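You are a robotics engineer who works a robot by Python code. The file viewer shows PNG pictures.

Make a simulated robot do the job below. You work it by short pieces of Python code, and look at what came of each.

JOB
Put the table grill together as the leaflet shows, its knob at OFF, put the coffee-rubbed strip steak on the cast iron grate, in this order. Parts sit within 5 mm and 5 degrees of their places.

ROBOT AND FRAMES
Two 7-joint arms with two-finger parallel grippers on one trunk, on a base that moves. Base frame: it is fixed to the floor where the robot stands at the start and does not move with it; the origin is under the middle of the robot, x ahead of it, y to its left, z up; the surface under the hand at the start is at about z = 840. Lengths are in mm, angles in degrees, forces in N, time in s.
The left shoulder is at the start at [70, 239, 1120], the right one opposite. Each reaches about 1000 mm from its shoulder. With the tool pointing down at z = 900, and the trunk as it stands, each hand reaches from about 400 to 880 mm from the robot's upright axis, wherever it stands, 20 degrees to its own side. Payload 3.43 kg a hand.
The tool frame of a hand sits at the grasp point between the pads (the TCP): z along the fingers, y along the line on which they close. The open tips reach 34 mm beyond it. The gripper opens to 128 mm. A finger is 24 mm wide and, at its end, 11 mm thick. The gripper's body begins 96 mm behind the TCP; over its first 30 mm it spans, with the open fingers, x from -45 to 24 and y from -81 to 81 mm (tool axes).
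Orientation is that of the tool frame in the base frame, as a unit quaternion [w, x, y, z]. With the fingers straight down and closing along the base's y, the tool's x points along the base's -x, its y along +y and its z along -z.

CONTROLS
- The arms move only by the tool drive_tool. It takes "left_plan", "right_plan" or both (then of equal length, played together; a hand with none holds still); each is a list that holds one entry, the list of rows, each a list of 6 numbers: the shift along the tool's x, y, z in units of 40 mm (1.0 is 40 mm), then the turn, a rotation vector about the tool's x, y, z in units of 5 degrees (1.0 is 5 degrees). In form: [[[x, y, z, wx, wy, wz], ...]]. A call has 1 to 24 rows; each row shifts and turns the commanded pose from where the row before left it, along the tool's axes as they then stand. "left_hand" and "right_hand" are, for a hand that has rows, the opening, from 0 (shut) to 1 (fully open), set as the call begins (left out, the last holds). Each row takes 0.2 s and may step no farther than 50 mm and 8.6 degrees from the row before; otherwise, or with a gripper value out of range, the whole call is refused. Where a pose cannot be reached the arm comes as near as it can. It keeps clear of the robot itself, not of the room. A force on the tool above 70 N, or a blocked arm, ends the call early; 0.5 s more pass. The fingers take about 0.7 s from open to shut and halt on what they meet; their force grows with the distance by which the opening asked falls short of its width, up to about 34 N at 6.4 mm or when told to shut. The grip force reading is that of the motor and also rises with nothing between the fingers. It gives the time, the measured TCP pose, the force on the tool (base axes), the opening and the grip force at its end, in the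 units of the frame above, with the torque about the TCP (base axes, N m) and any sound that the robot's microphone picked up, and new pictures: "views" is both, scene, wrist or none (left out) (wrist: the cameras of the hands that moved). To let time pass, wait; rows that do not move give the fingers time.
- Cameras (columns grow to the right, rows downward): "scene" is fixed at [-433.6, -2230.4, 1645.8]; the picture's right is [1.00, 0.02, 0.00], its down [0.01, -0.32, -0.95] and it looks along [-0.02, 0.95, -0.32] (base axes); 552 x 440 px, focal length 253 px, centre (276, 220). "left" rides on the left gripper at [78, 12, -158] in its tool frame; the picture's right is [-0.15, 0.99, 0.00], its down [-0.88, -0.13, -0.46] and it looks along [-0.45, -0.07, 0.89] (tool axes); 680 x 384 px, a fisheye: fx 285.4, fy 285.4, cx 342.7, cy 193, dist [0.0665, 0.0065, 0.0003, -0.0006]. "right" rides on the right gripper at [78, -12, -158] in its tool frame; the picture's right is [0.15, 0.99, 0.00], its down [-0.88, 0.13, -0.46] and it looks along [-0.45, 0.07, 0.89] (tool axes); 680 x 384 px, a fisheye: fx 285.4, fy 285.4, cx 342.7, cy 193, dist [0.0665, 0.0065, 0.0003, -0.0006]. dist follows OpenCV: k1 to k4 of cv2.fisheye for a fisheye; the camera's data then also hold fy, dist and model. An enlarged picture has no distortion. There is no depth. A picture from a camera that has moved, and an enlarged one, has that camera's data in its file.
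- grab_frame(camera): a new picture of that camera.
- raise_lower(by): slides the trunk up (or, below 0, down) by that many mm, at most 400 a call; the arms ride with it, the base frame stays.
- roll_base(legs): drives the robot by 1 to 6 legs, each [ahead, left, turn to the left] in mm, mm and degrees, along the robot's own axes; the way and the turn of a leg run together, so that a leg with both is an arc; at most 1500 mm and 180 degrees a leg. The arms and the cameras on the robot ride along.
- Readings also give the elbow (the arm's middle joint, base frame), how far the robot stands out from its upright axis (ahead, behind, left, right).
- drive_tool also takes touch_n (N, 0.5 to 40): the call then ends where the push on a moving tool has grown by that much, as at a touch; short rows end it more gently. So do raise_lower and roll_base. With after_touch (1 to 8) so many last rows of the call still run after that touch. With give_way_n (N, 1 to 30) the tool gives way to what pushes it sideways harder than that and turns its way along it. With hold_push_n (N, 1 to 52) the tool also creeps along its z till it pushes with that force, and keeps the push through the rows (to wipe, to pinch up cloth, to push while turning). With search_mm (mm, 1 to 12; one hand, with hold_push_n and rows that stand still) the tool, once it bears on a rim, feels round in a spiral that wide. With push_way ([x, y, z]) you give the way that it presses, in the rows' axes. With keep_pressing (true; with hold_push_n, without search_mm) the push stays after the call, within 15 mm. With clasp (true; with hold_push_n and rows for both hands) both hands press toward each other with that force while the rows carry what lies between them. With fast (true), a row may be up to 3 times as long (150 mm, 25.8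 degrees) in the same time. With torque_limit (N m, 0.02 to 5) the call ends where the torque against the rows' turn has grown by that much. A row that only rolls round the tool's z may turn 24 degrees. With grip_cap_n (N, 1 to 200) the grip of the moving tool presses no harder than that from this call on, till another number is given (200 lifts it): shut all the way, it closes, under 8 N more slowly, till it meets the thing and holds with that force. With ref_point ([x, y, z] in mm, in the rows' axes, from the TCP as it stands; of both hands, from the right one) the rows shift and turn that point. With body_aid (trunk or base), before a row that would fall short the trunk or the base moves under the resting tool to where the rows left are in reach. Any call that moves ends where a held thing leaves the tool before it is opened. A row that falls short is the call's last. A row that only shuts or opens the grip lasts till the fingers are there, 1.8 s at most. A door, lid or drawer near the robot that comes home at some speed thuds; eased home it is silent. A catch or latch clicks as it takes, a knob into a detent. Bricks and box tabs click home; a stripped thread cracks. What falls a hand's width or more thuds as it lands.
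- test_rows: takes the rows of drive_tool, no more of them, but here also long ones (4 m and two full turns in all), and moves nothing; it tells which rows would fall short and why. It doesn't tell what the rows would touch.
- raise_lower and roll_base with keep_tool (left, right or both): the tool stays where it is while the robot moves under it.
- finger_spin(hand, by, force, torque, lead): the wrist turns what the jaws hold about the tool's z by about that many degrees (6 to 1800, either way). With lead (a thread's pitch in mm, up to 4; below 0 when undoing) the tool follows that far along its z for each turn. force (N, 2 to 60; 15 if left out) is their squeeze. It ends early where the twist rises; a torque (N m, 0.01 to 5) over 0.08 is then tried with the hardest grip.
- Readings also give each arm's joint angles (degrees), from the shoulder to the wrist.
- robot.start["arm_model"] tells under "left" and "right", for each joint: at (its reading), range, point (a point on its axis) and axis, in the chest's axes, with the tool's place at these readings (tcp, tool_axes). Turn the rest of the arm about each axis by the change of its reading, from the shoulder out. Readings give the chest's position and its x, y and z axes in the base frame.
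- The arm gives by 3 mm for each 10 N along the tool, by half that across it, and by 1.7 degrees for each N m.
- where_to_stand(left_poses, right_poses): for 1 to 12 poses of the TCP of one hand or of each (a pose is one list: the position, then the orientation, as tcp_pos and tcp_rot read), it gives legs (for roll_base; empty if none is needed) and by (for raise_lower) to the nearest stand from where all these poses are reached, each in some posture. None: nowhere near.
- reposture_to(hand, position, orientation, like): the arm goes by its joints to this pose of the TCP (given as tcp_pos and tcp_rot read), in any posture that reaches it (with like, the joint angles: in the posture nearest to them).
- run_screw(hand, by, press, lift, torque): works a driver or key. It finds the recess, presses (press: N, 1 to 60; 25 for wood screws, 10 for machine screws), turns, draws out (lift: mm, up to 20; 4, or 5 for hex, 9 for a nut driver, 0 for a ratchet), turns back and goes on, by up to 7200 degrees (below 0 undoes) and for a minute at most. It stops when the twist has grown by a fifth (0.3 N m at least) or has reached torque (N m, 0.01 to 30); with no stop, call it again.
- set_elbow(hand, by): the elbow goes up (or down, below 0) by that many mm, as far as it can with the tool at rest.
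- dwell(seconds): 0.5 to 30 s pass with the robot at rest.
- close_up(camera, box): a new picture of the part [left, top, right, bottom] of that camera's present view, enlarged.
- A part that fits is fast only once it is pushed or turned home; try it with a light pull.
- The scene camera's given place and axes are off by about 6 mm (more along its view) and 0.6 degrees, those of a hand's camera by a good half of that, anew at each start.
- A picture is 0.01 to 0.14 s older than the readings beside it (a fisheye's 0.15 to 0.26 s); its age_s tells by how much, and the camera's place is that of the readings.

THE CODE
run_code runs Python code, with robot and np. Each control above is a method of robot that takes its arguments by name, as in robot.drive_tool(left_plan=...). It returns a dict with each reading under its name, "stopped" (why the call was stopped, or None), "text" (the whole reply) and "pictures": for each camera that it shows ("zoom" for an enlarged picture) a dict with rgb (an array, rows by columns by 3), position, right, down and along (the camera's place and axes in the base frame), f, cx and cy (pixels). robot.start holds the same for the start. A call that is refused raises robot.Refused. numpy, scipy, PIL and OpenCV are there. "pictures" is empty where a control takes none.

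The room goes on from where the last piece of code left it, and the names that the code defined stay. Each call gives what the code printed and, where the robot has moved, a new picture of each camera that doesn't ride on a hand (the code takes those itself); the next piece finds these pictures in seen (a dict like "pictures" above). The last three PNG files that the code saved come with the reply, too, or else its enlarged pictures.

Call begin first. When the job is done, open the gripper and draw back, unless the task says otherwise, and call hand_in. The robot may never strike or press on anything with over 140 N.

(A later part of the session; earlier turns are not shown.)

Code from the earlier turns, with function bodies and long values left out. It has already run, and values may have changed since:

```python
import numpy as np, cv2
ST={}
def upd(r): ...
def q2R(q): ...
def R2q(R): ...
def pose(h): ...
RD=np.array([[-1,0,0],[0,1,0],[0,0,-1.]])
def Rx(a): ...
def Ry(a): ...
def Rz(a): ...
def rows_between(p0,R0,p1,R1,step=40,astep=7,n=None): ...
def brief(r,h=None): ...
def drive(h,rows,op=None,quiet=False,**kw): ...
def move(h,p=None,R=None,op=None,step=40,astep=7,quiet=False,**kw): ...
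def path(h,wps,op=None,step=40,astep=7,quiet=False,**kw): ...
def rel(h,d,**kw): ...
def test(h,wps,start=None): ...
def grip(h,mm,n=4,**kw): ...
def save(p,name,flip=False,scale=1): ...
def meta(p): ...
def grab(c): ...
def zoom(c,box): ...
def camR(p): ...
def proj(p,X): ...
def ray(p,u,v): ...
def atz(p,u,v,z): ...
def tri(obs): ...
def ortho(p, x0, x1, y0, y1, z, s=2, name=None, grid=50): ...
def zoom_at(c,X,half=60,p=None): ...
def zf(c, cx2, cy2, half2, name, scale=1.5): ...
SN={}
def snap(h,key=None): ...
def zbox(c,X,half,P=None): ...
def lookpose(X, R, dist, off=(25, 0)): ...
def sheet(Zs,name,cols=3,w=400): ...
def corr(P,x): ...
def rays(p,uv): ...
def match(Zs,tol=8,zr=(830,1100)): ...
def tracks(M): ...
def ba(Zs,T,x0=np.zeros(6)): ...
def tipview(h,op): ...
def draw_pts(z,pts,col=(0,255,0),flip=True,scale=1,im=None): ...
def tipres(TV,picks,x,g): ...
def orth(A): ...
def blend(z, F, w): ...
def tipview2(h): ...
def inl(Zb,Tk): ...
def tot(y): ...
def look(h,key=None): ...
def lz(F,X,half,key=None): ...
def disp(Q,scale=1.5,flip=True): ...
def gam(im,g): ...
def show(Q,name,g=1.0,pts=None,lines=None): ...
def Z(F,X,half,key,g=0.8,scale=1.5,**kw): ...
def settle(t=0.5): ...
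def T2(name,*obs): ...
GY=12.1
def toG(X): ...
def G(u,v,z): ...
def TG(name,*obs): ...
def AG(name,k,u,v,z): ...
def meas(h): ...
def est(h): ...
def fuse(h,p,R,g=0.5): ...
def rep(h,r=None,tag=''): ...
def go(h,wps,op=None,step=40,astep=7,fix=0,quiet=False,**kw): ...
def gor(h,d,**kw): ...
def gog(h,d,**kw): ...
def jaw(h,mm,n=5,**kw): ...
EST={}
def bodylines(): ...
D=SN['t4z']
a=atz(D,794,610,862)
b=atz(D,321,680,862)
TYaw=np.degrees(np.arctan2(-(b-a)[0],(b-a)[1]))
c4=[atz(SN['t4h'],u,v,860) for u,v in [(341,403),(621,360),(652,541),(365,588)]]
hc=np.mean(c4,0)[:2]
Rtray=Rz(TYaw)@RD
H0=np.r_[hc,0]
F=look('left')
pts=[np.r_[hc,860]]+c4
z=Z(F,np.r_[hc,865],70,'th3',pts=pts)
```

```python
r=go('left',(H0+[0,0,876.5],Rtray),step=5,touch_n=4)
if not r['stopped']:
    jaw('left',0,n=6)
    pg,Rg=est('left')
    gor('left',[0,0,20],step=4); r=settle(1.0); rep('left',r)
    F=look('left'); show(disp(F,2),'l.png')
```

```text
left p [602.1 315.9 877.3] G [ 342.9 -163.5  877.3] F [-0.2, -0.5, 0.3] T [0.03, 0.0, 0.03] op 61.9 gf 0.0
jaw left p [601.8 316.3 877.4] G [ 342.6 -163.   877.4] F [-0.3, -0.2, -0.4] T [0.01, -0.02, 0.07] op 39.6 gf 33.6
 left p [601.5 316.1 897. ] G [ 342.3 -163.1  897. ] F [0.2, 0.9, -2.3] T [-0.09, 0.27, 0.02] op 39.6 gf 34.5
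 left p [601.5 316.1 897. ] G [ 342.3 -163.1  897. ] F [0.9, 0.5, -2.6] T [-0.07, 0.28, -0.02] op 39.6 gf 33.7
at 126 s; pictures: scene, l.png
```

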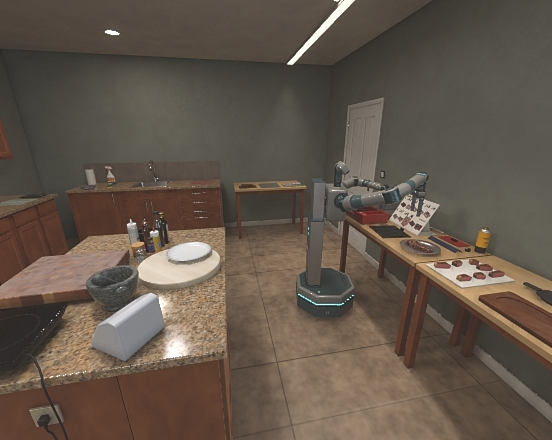

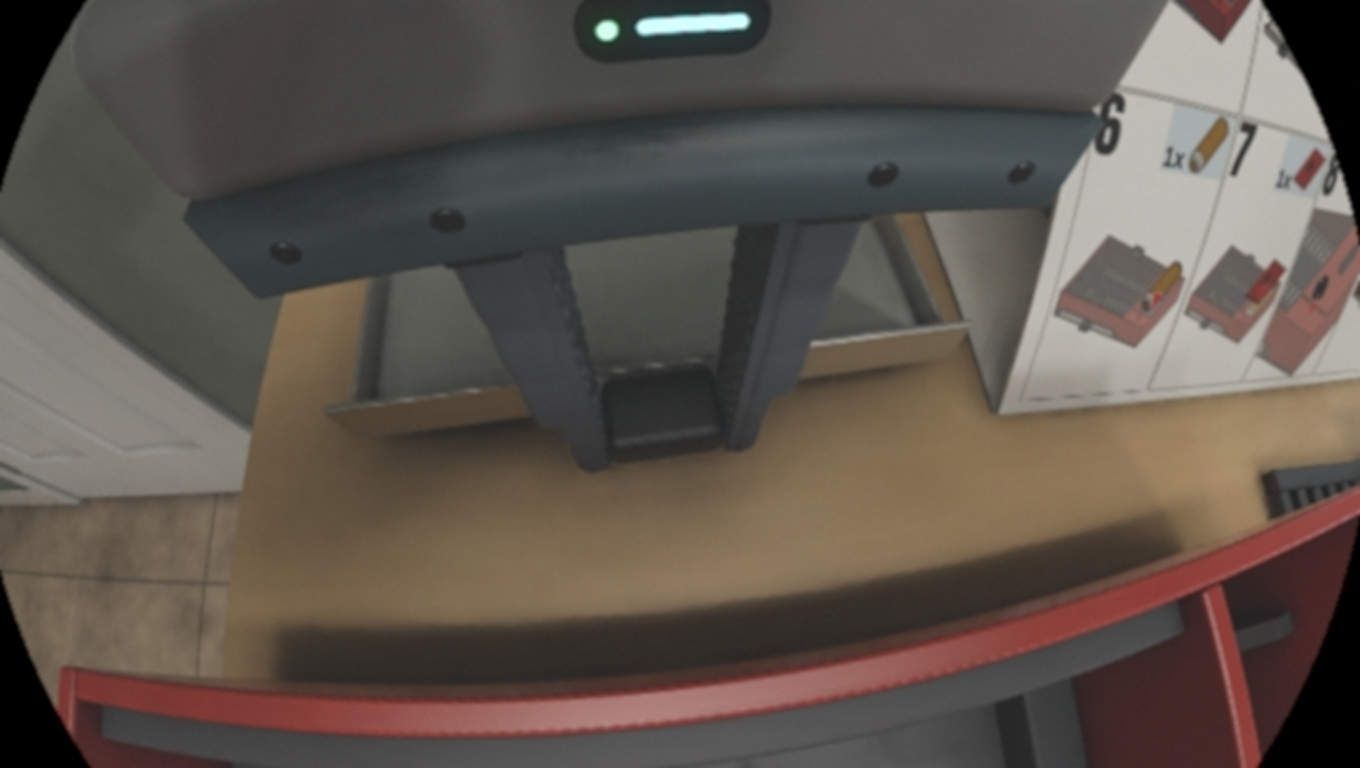

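```python
go('left',[([597,335,940],Rtray),([590,345,1060],Rtray)],step=12); r=settle(1.0); rep('left',r)
F=look('left'); show(disp(F,2),'l.png')
z=zoom('scene',[340,160,432,233]);save(z,'b.png',scale=2)
```

```text
left p [ 589.9  344.8 1059.7] G [ 336.9 -132.7 1059.7] F [-0.7, -0.2, -2.5] T [-0.07, 0.25, -0.01] op 39.6 gf 34.1
 left p [ 589.9  344.8 1059.7] G [ 336.9 -132.7 1059.7] F [0.4, -0.5, -2.2] T [-0.05, 0.27, 0.0] op 39.6 gf 33.9
at 131 s; pictures: scene, l.png, b.png
```

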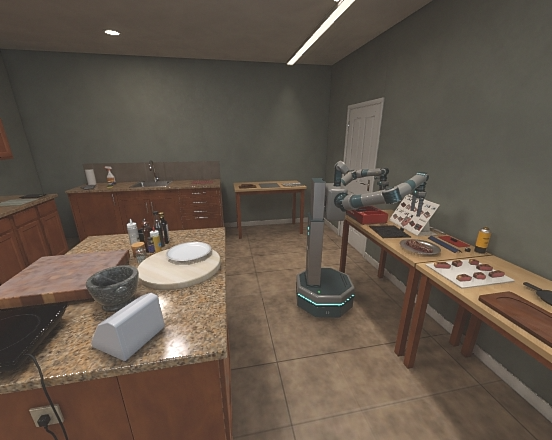

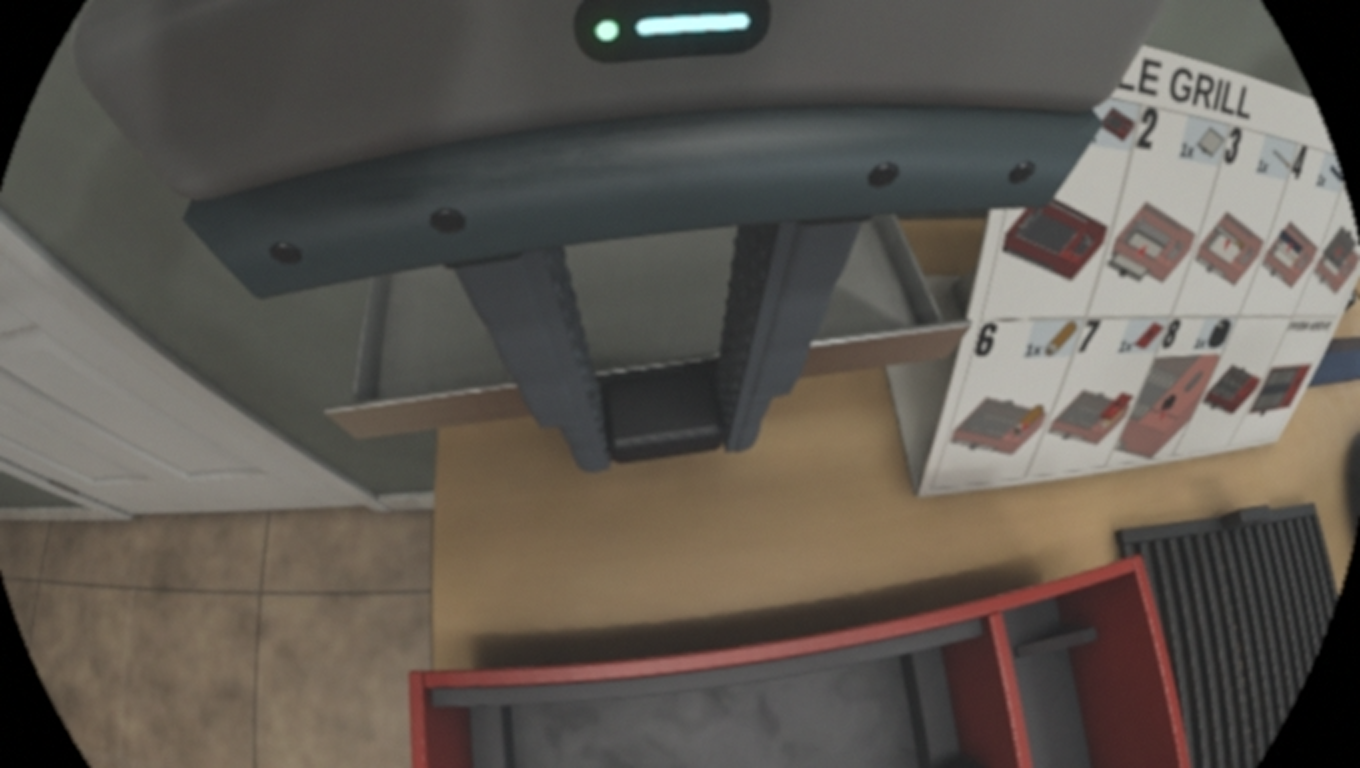

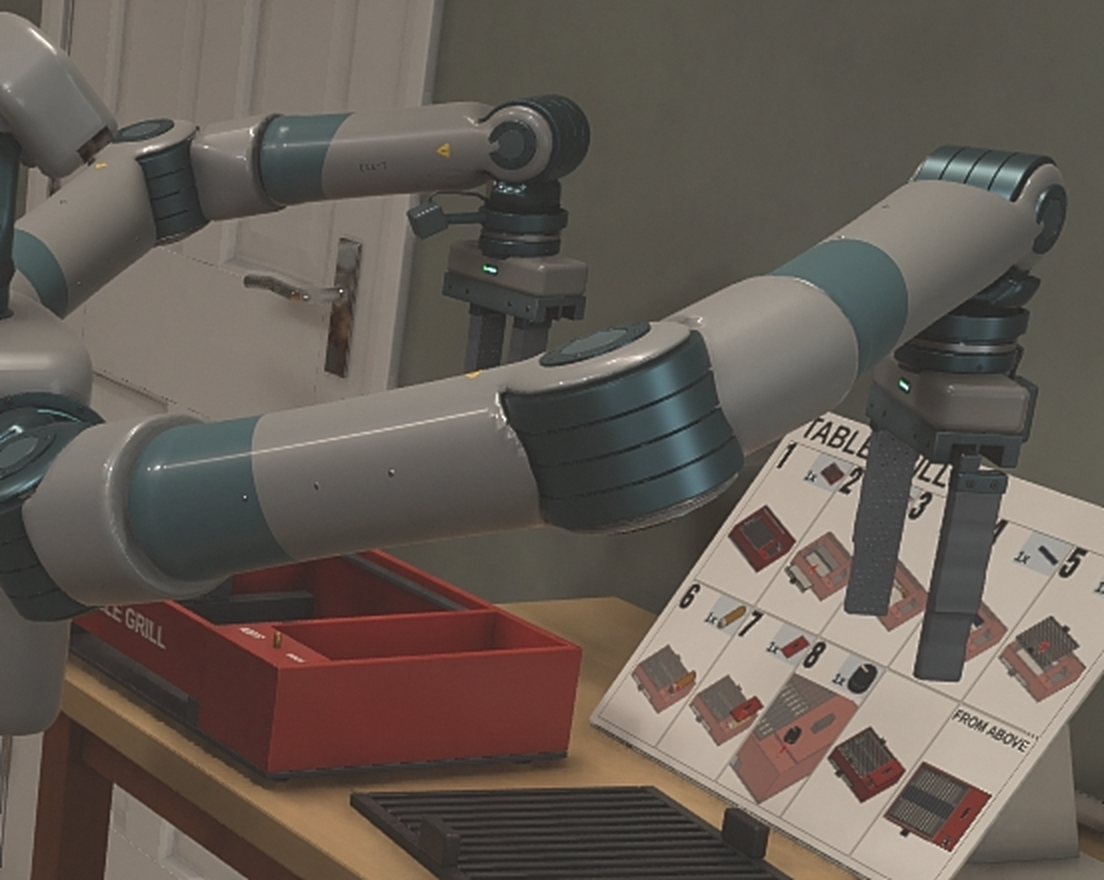

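```python
def base(): return np.array(ST['robot x, y, heading'],float)
def roll_to(xy,hd,turn_first=False,**kw):
    b=base(); d=Rz(-b[2])@np.array([xy[0]-b[0],xy[1]-b[1],0]); t=(hd-b[2]+180)%360-180
    if turn_first:
        d=Rz(-t)@d; legs=[[0,0,float(t)],[float(d[0]),float(d[1]),0]]
    else: legs=[[float(d[0]),float(d[1]),0],[0,0,float(t)]]
    legs=[l for l in legs if abs(l[0])+abs(l[1])>2 or abs(l[2])>0.5]
    r=upd(robot.roll_base(legs=legs,**kw)); EST.clear(); print('base',base(),'G',toG(np.r_[base()[:2],0])); 
    rep('left',r); rep('right'); return r
roll_to(G(-760,-330,0),GY)
settle(); F=look('left'); show(disp(F,2),'l.png',lines=bodylines())
```

```text
base [-442.1  -85.8   12.5] G [-762.36 -337.37    0.  ]
 left p [  61.2  378.9 1059.4] G [-172.8   11.5 1059.4] F [0.2, -0.5, -2.1] T [-0.13, 0.23, -0.01] op 39.6 gf 34.7
 right p [ 191.1 -354.7 1120.2] G [-199.5 -733.  1120.2] F [-0.6, 0.1, 0.0] T [0.01, 0.0, 0.02] op 128.0 gf 0.1
at 135 s; pictures: scene, l.png
```

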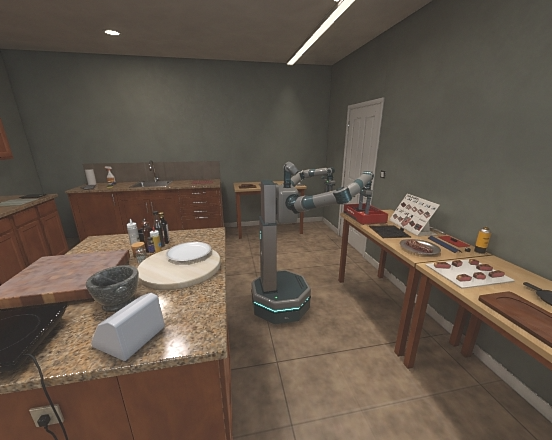

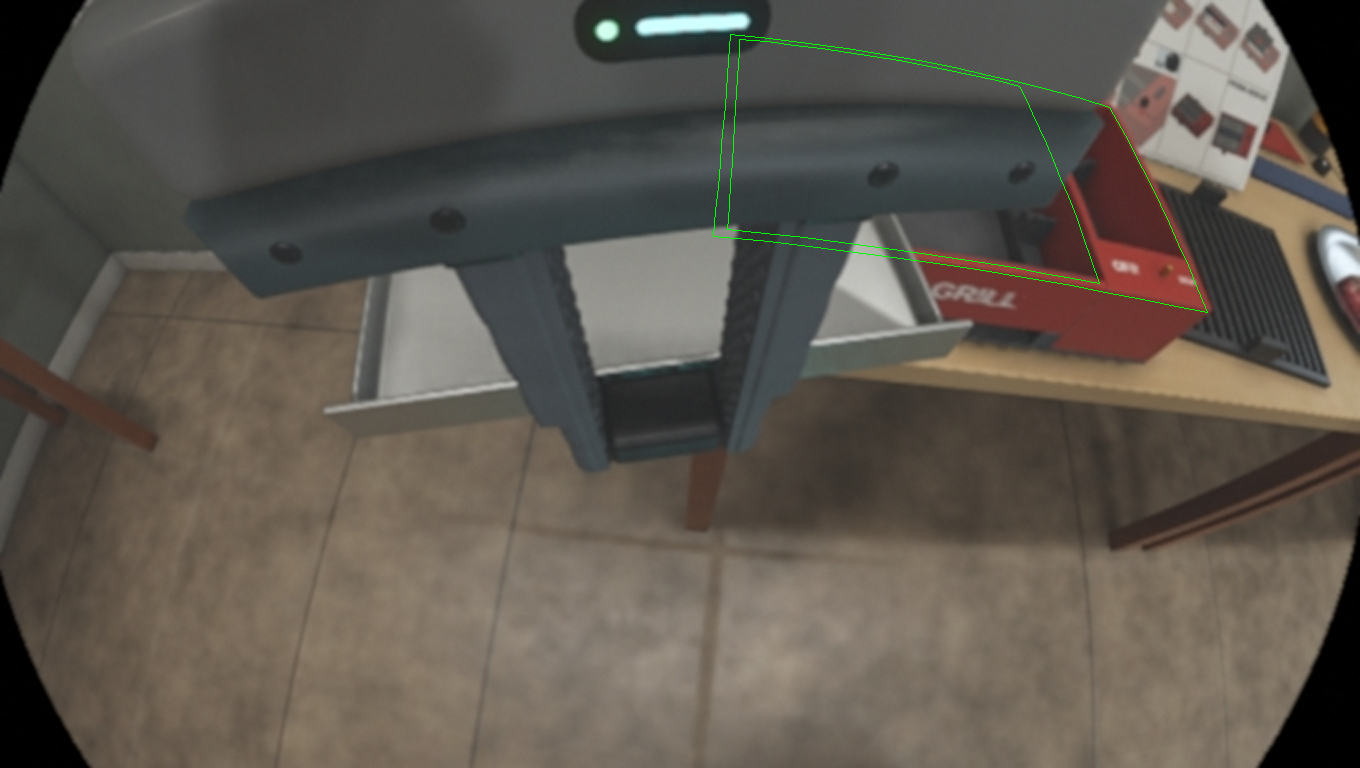

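```python
R=Rz(GY+25)@Ry(-65)@RD; p=lookpose(G(0,-160,860),R,420,(-50,0)); print(toG(p))
test('right',[(p,R)])
```

```text
[-204.48 -255.35  996.1 ]
4 rows: every row is in reach
at 135 s; pictures: scene
```

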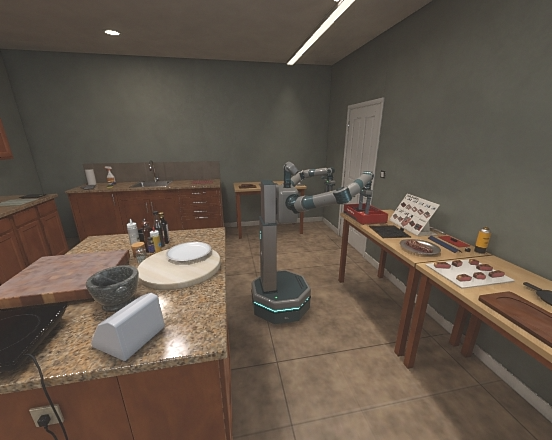

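```python
go('right',(p,R)); settle()
F=look('right'); show(disp(F,2),'r.png',lines=bodylines())
Z(F,G(0,-25,860),35,'s1l',g=0.6);Z(F,G(0,-275,860),35,'s1r',g=0.6);
```

```text
right p [ 87.1 110.8 996.6] G [-203.7 -256.1  996.6] F [-0.3, -0.3, -0.3] T [-0.03, 0.03, 0.03] op 128.0 gf 0.1
at 139 s; pictures: scene, r.png, s1l.png, s1r.png
```

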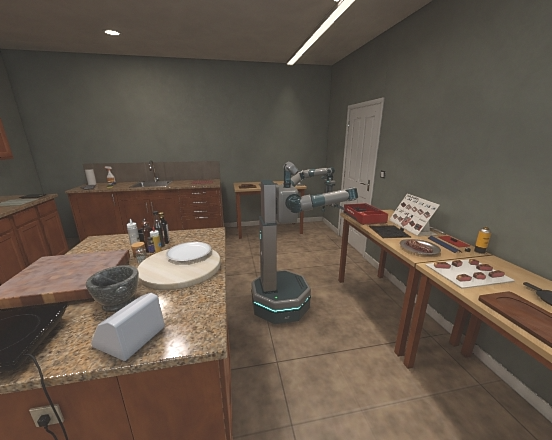

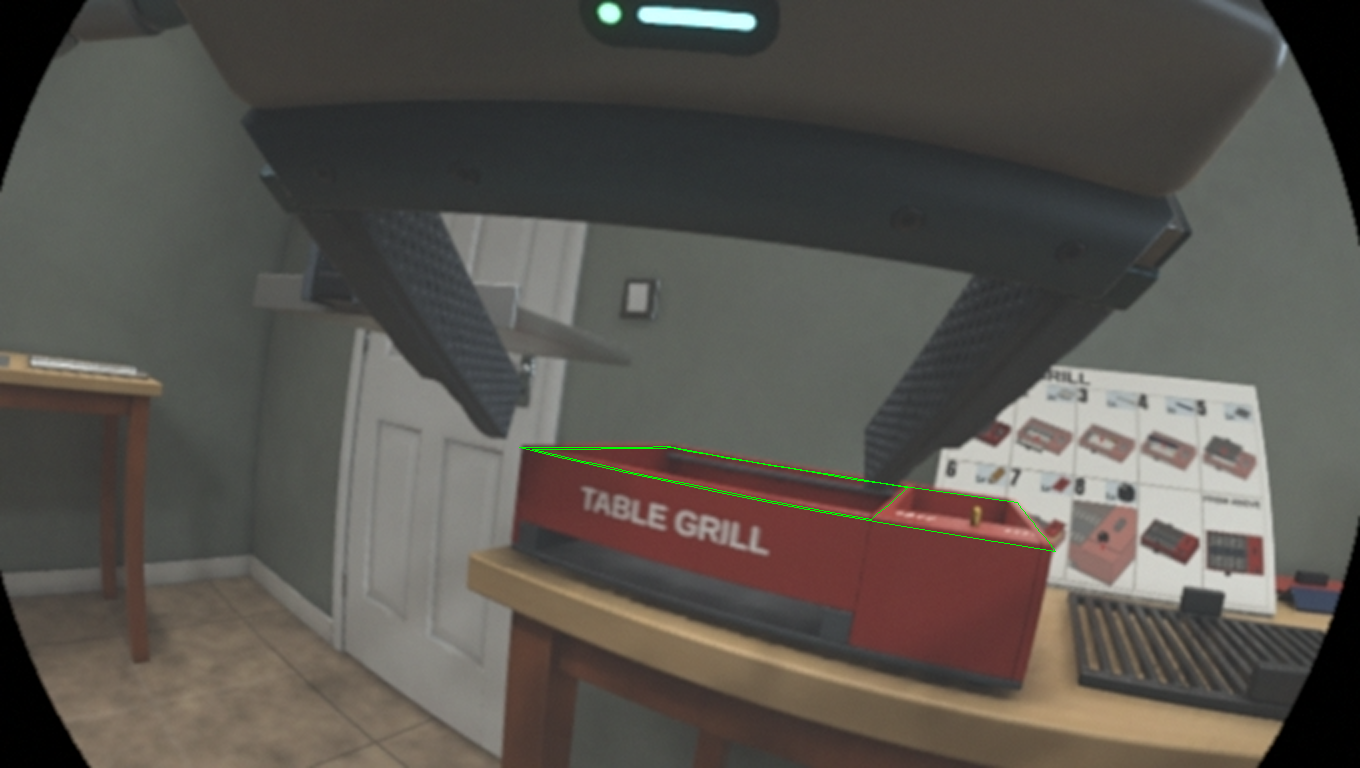

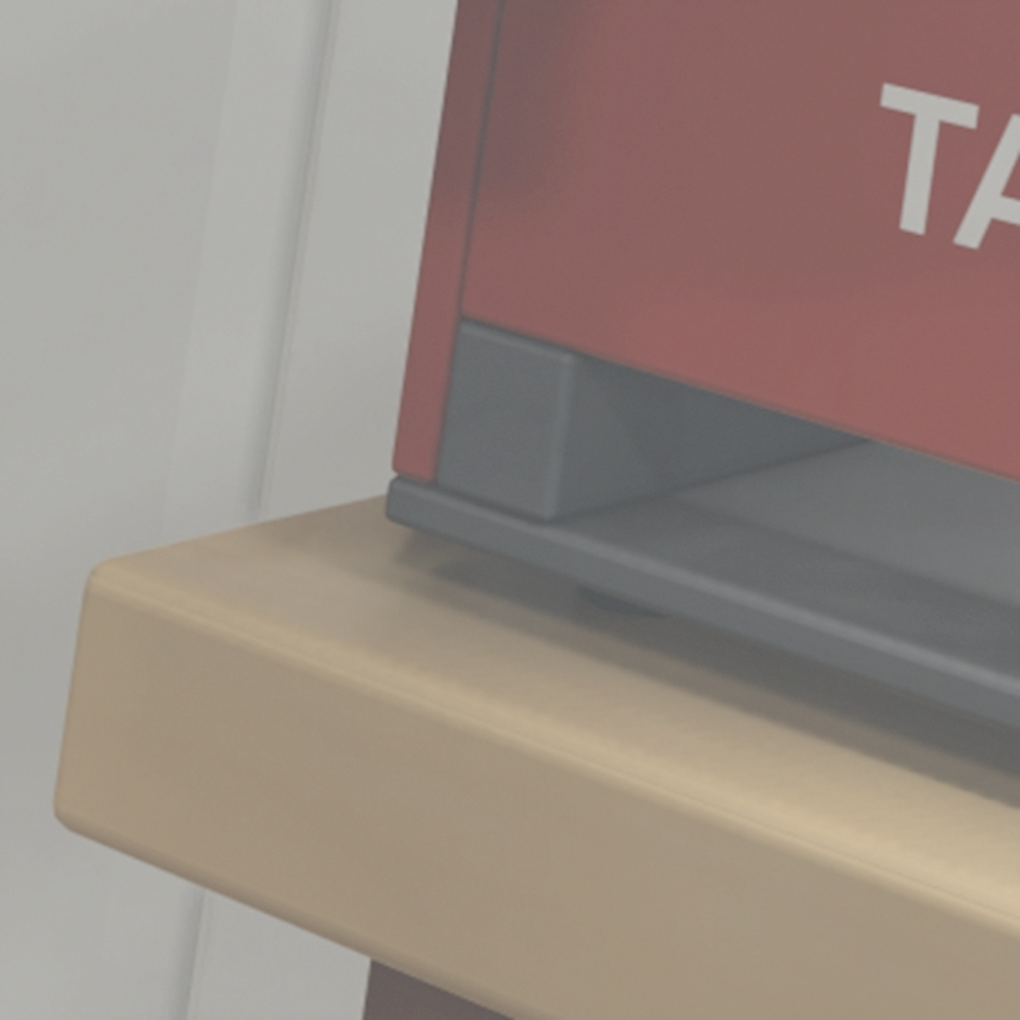

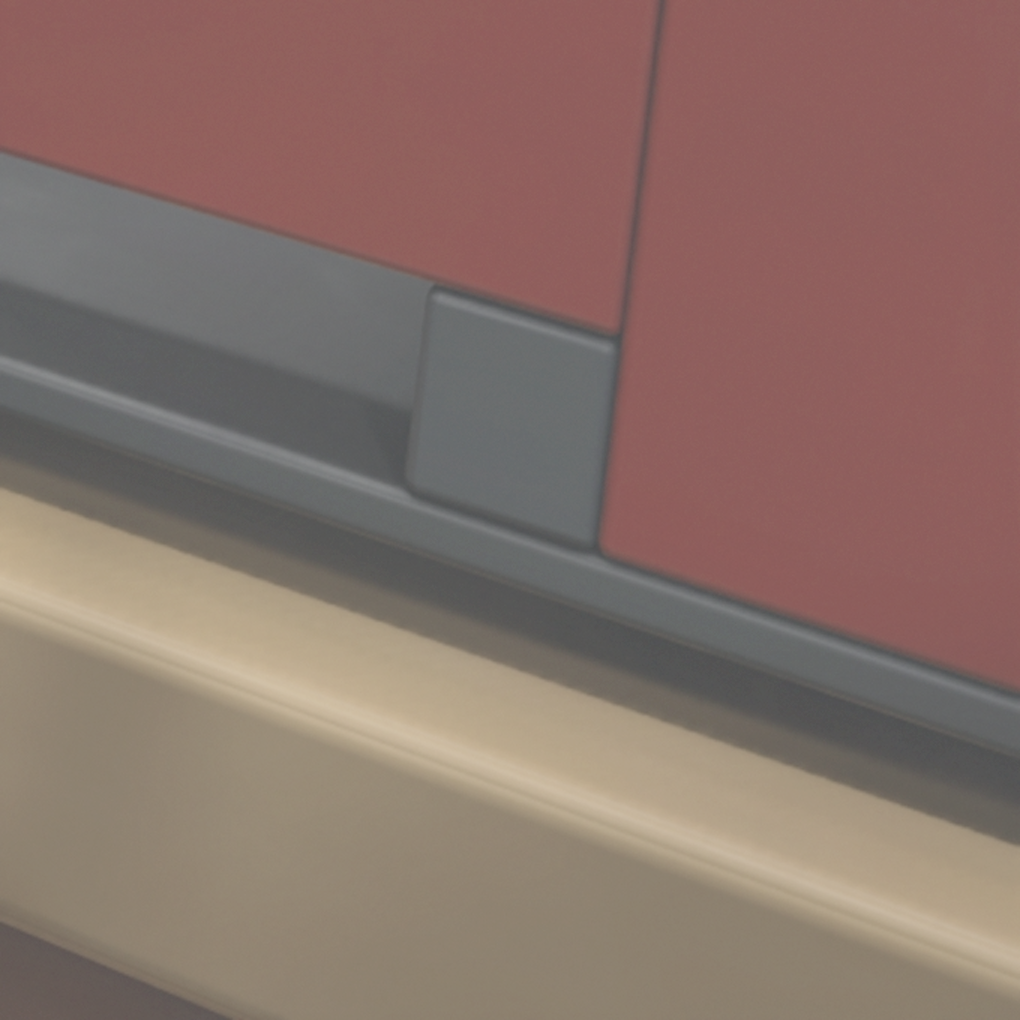

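```python
def atG(k,u,v,ax,val):
    P=SN[k] if isinstance(k,str) else k
    o,d=ray(P,u,v); o=toG(o); d=Rz(-GY)@d; return o+d*(val-o[ax])/d[ax]
for k,u,v in [('s1l',573,350),('s1l',553,519),('s1l',462,317),('s1l',391,474),('s1l',384,517),('s1r',431,285),('s1r',403,489),('s1r',620,335)]: print(k,atG(k,u,v,0,0))
print('table edge',atG('s1l',90,572,2,840),atG('s1r',1000,965,2,840))
Rg=Rz(GY)@RD
test('left',[(G(-300,-148,1060),Rg),(G(-300,-148,895),Rg),(G(-15,-148,892),Rg)])
R=Rz(GY+65)@Ry(-65)@RD; p=lookpose(G(-10,-260,860),R,380,(-50,0)); print(toG(p))
test('right',[(G(-200,-430,1000),R),(p,R)])
```

```text
s1l [  0.   -27.66 876.72]
s1l [  0.   -28.3  855.74]
s1l [  0.    -8.71 876.65]
s1l [  0.    -0.54 854.63]
s1l [  0.    -0.4  849.07]
s1r [   0.   -268.45  876.91]
s1r [   0.   -268.16  855.42]
s1r [   0.   -287.7   877.61]
table edge [-23.82  24.71 840.  ] [ -21.6  -329.15  840.  ]
6 rows: every row is in reach
[ -90.03 -431.62  979.2 ]
3 rows: every row is in reach
at 139 s; pictures: scene
```

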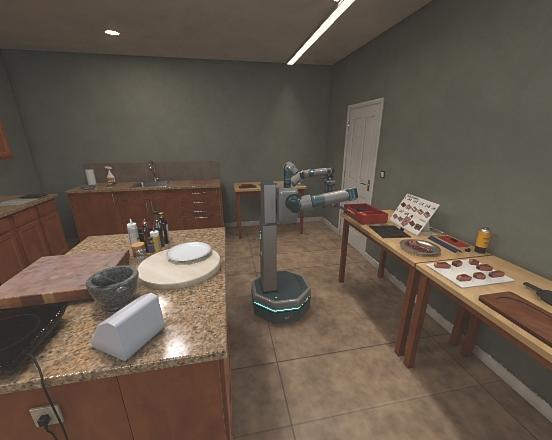

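```python
R=Rz(GY+65)@Ry(-72)@RD; p=lookpose(G(-20,-260,860),R,380,(-50,0)); print(toG(p))
test('right',[(G(-200,-430,1000),R),(p,R)])
go('right',[(G(-200,-430,1000),R),(p,R)])
go('left',[(G(-310,-148.2,1060),Rg),(G(-310,-148.2,900),Rg),(G(-292,-148.2,898),Rg)],step=15,astep=3,fix=1); r=settle(); rep('left',r)
F=look('right'); show(disp(F,2),'r.png',lines=bodylines())
Z(F,G(-20,-35,862),35,'s2l',g=0.6);Z(F,G(-20,-265,862),35,'s2r',g=0.6);
```

```text
[-105.57 -443.51  955.23]
3 rows: every row is in reach
 right p [221.8 -52.2 954.9] G [-106.1 -443.7  954.9] F [-0.1, -0.4, 0.1] T [-0.01, 0.01, 0.0] op 128.0 gf 0.0
 left p [-21.7 198.1 898.6] G [-291.8 -147.9  898.6] F [-0.1, -0.5, -2.6] T [-0.08, 0.26, 0.03] op 39.6 gf 33.6
 left p [-21.7 198.1 898.6] G [-291.8 -147.9  898.6] F [0.3, -0.7, -2.3] T [-0.05, 0.29, -0.01] op 39.6 gf 33.9
at 150 s; pictures: scene, r.png, s2l.png, s2r.png
```

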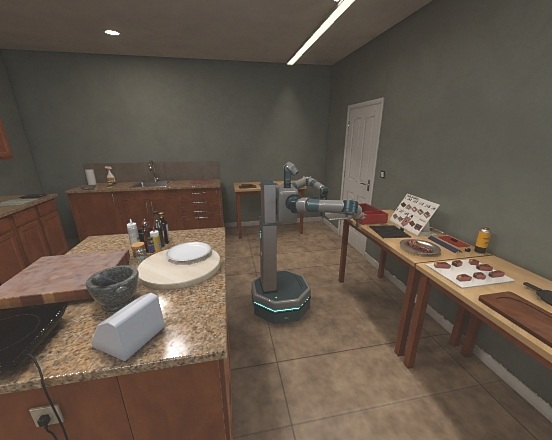

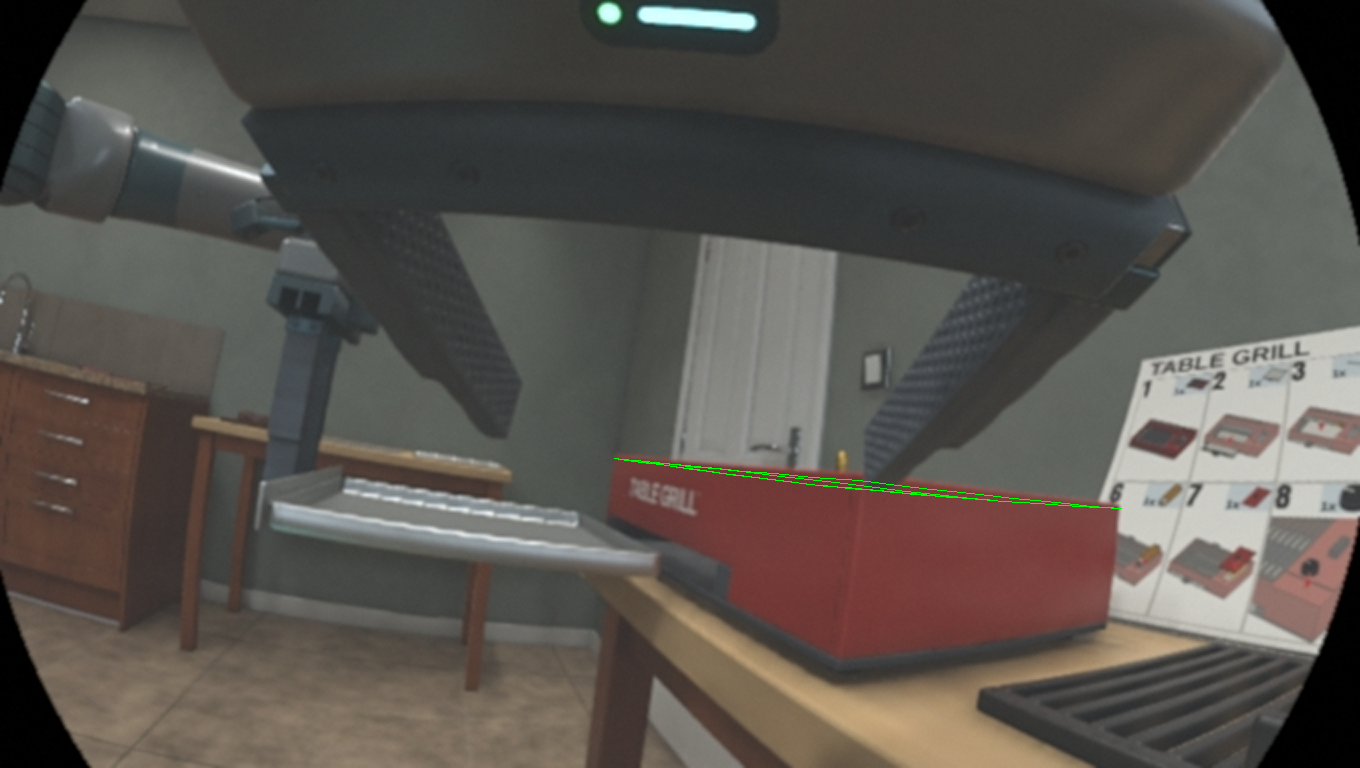

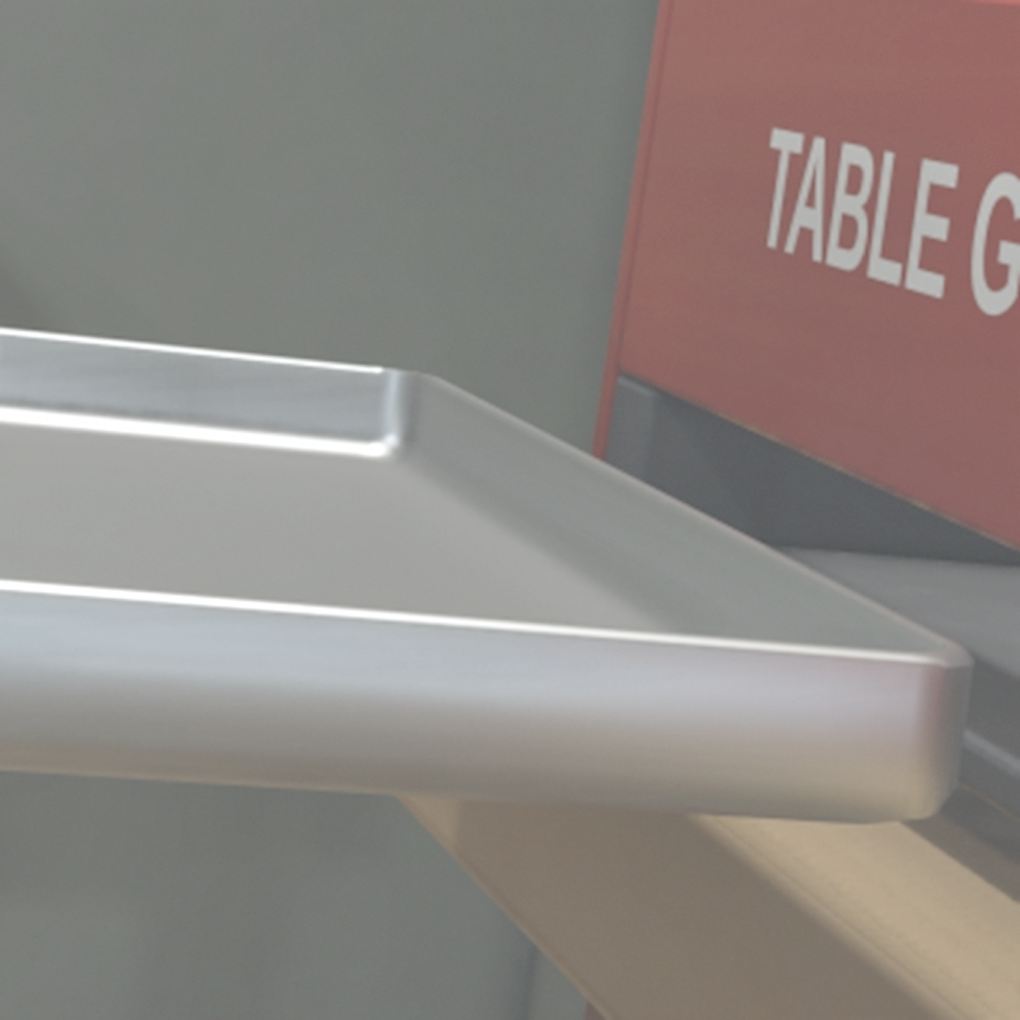

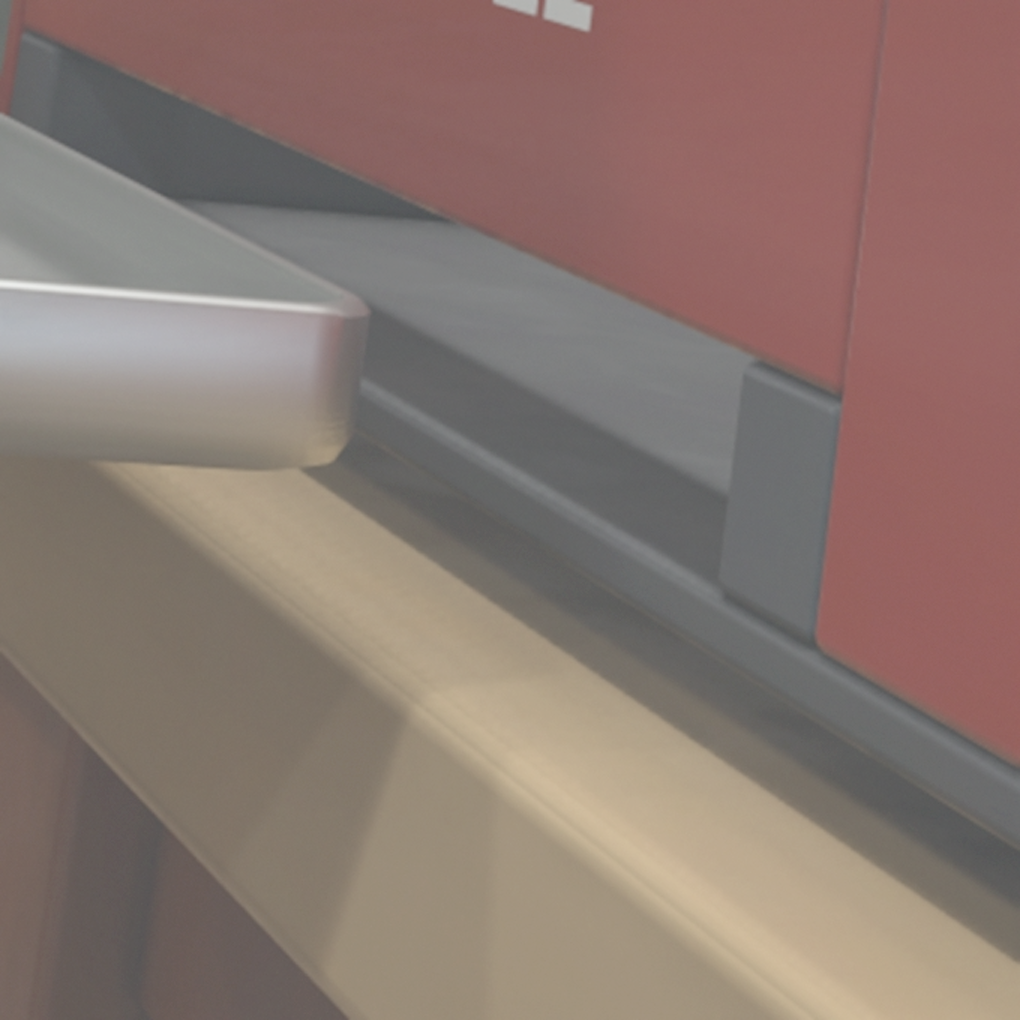

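```python
print('slot TR',atG('s2r',748,358,1,-268.3),'BR',atG('s2r',719,590,1,-268.3),'TL',atG('s2r',58,48,1,-28))
print('tray right rim',atG('s2r',320,312,1,-264.2),atG('s2r',0,287,1,-264.2),'bottom',atG('s2r',280,470,1,-261),atG('s2r',0,456,1,-261))
print('nose',atG('s2r',370,312,1,-260))
print('tray left rim',atG('s2l',385,368,1,-32),atG('s2l',0,328,1,-32))
Z(F,G(-270,-265,870),35,'s2f',g=0.7)
Fl=look('left'); show(disp(Fl,2),'l.png',lines=bodylines()+[[G(-275,-264.4,872),G(-35,-264.4,872)],[G(-275,-32,872),G(-35,-32,872)]])
```

```text
slot TR [   1.45 -268.3   876.37] BR [   1.29 -268.3   854.74] TL [ -0.43 -28.   876.45]
tray right rim [ -41.62 -264.2   876.85] [ -72.83 -264.2   876.81] bottom [ -42.23 -261.    861.76] [ -69.52 -261.    861.44]
nose [ -34.94 -260.    876.56]
tray left rim [-43.33 -32.   876.34] [-99.41 -32.   876.39]
at 150 s; pictures: s2f.png, l.png
```

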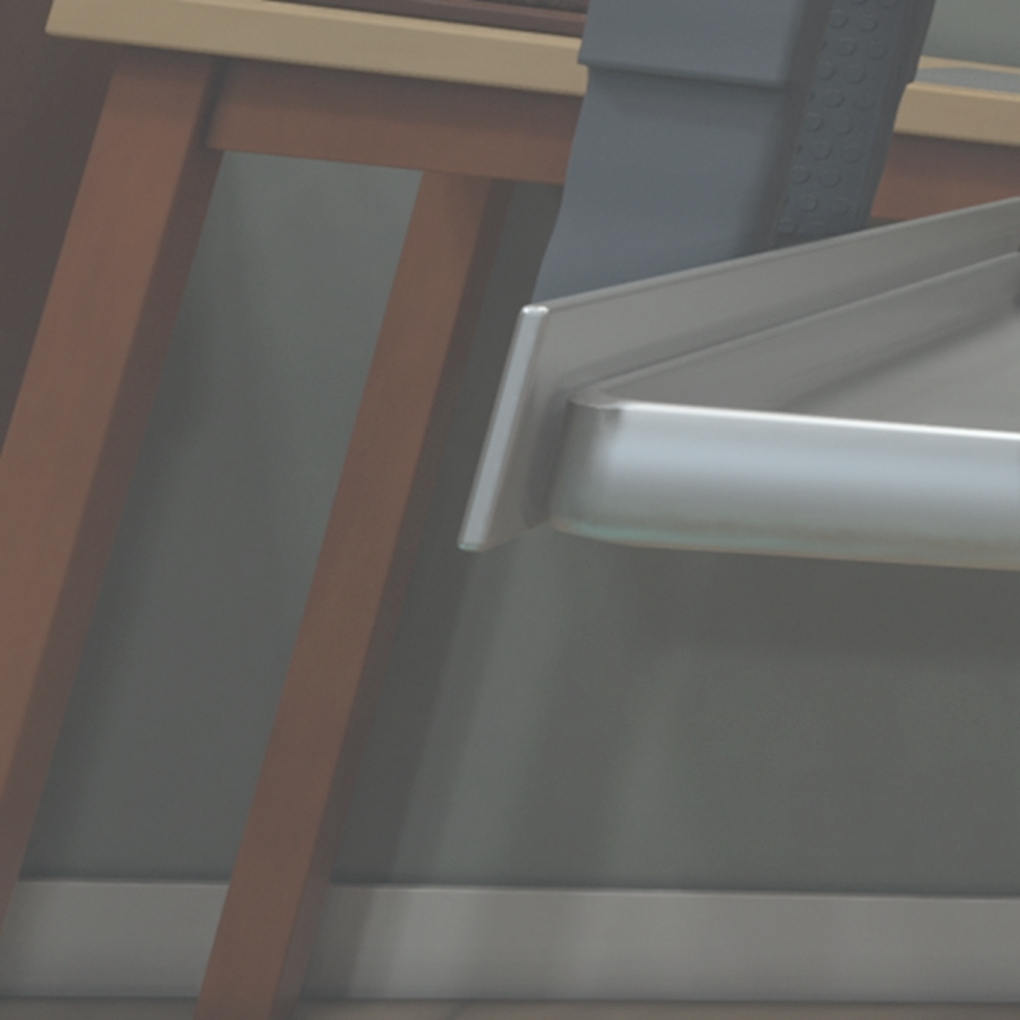

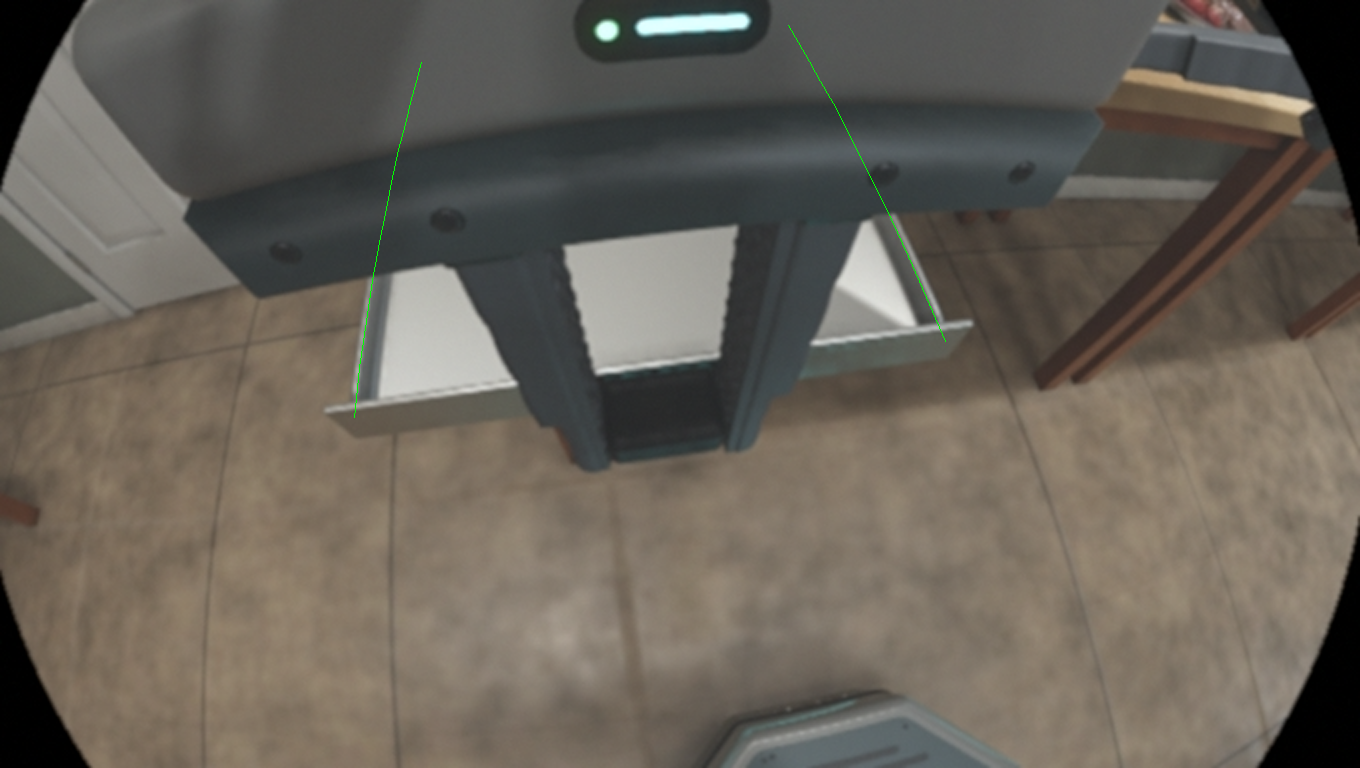

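```python
go('left',(G(-280,-148.2,894.8),Rg),step=5,fix=1)
r=go('left',(G(-235,-148.2,894.8),Rg),step=4,touch_n=4); r=settle(); rep('left',r)
F=look('right'); Z(F,G(-10,-200,865),60,'s3',g=0.6);
```

```text
left p [ -9.9 200.2 895.1] G [-279.8 -148.4  895.1] F [-0.2, -0.1, -2.2] T [-0.07, 0.31, 0.02] op 39.6 gf 34.1
 left p [ 10.7 204.4 895.1] G [-258.8 -148.6  895.1] F [-0.1, 0.0, -3.1] T [-0.09, 0.25, 0.01] op 39.6 gf 33.6
   STOPPED: stopped in row 8 (left hand): the force on the tool changed by as much as was asked; the commanded pose now lies on the row's line, as far along as the tool got
   >> stopped in row 8 (left hand): the force on the tool changed by as much as was asked; the commanded pose now lies on the row's line, as far along as the tool got
 left p [ 10.7 204.4 895.1] G [-258.8 -148.6  895.1] F [-1.1, -0.3, -1.5] T [-0.08, 0.3, 0.04] op 39.6 gf 33.9
at 155 s; pictures: scene, s3.png
```

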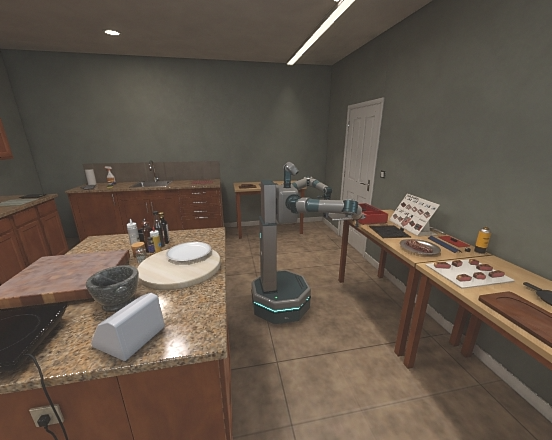

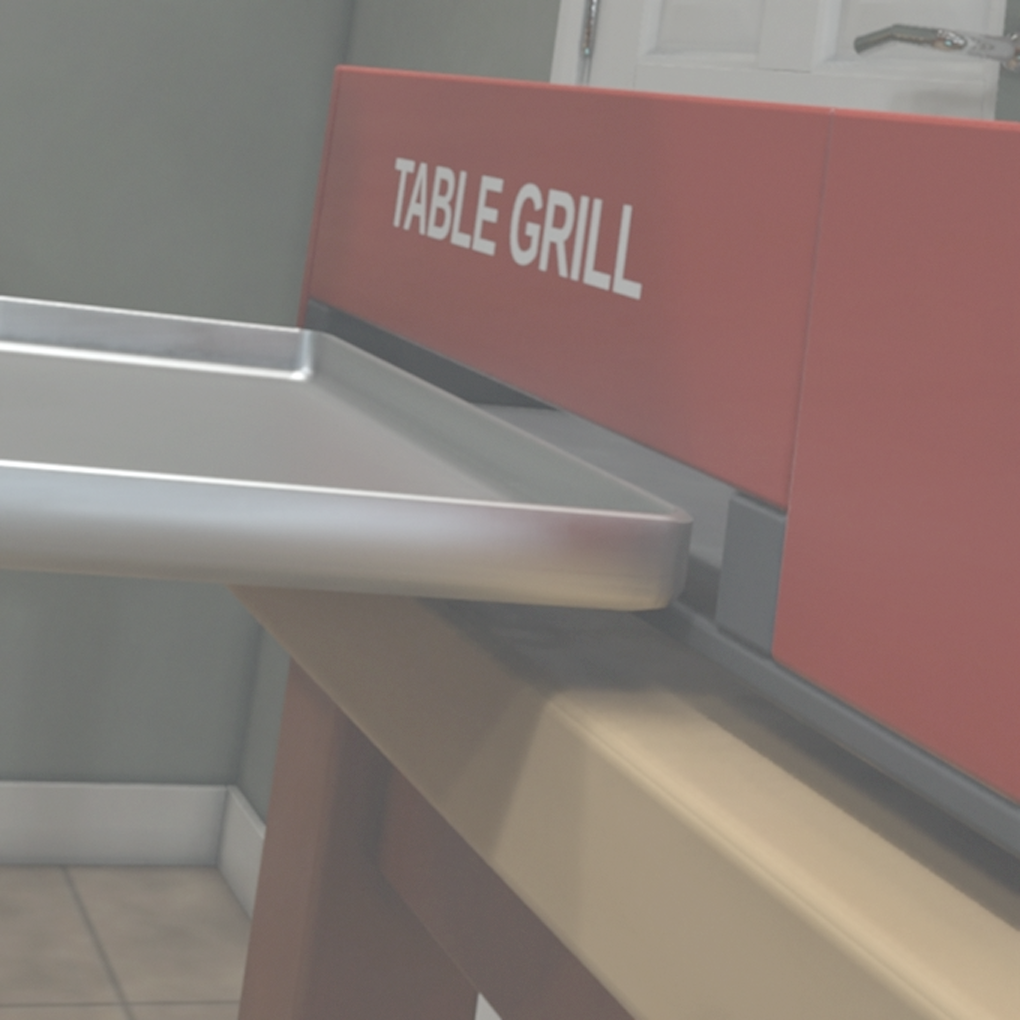

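```python
Z(F,G(-3,-265,865),30,'s3r',g=0.6);Z(F,G(-3,-30,865),30,'s3l',g=0.6)
R=Rz(GY+0)@Ry(-10)@RD; p=lookpose(G(-10,-148,865),R,370,(-40,0)); print(toG(p))
test('right',[(G(-100,-440,1100),Rz(GY+30)@Ry(-40)@RD),(p,R)])
```

```text
[  -9.39 -148.   1080.38]
5 rows: right hand would fall short: row 5 (row 5: joint 2 at its end (1 is at the shoulder); short by 23.0 mm and 3.0 degrees; no clear posture reaches the last pose from here; it does with the base 100.0 mm ahead and 0.0 to the left; it does with the tool turned by [25.0, -16.0, 4.0] degrees about the base axes; with body_aid the robot looks for a place from which the rows are in reach)
at 155 s; pictures: scene, s3r.png, s3l.png
```

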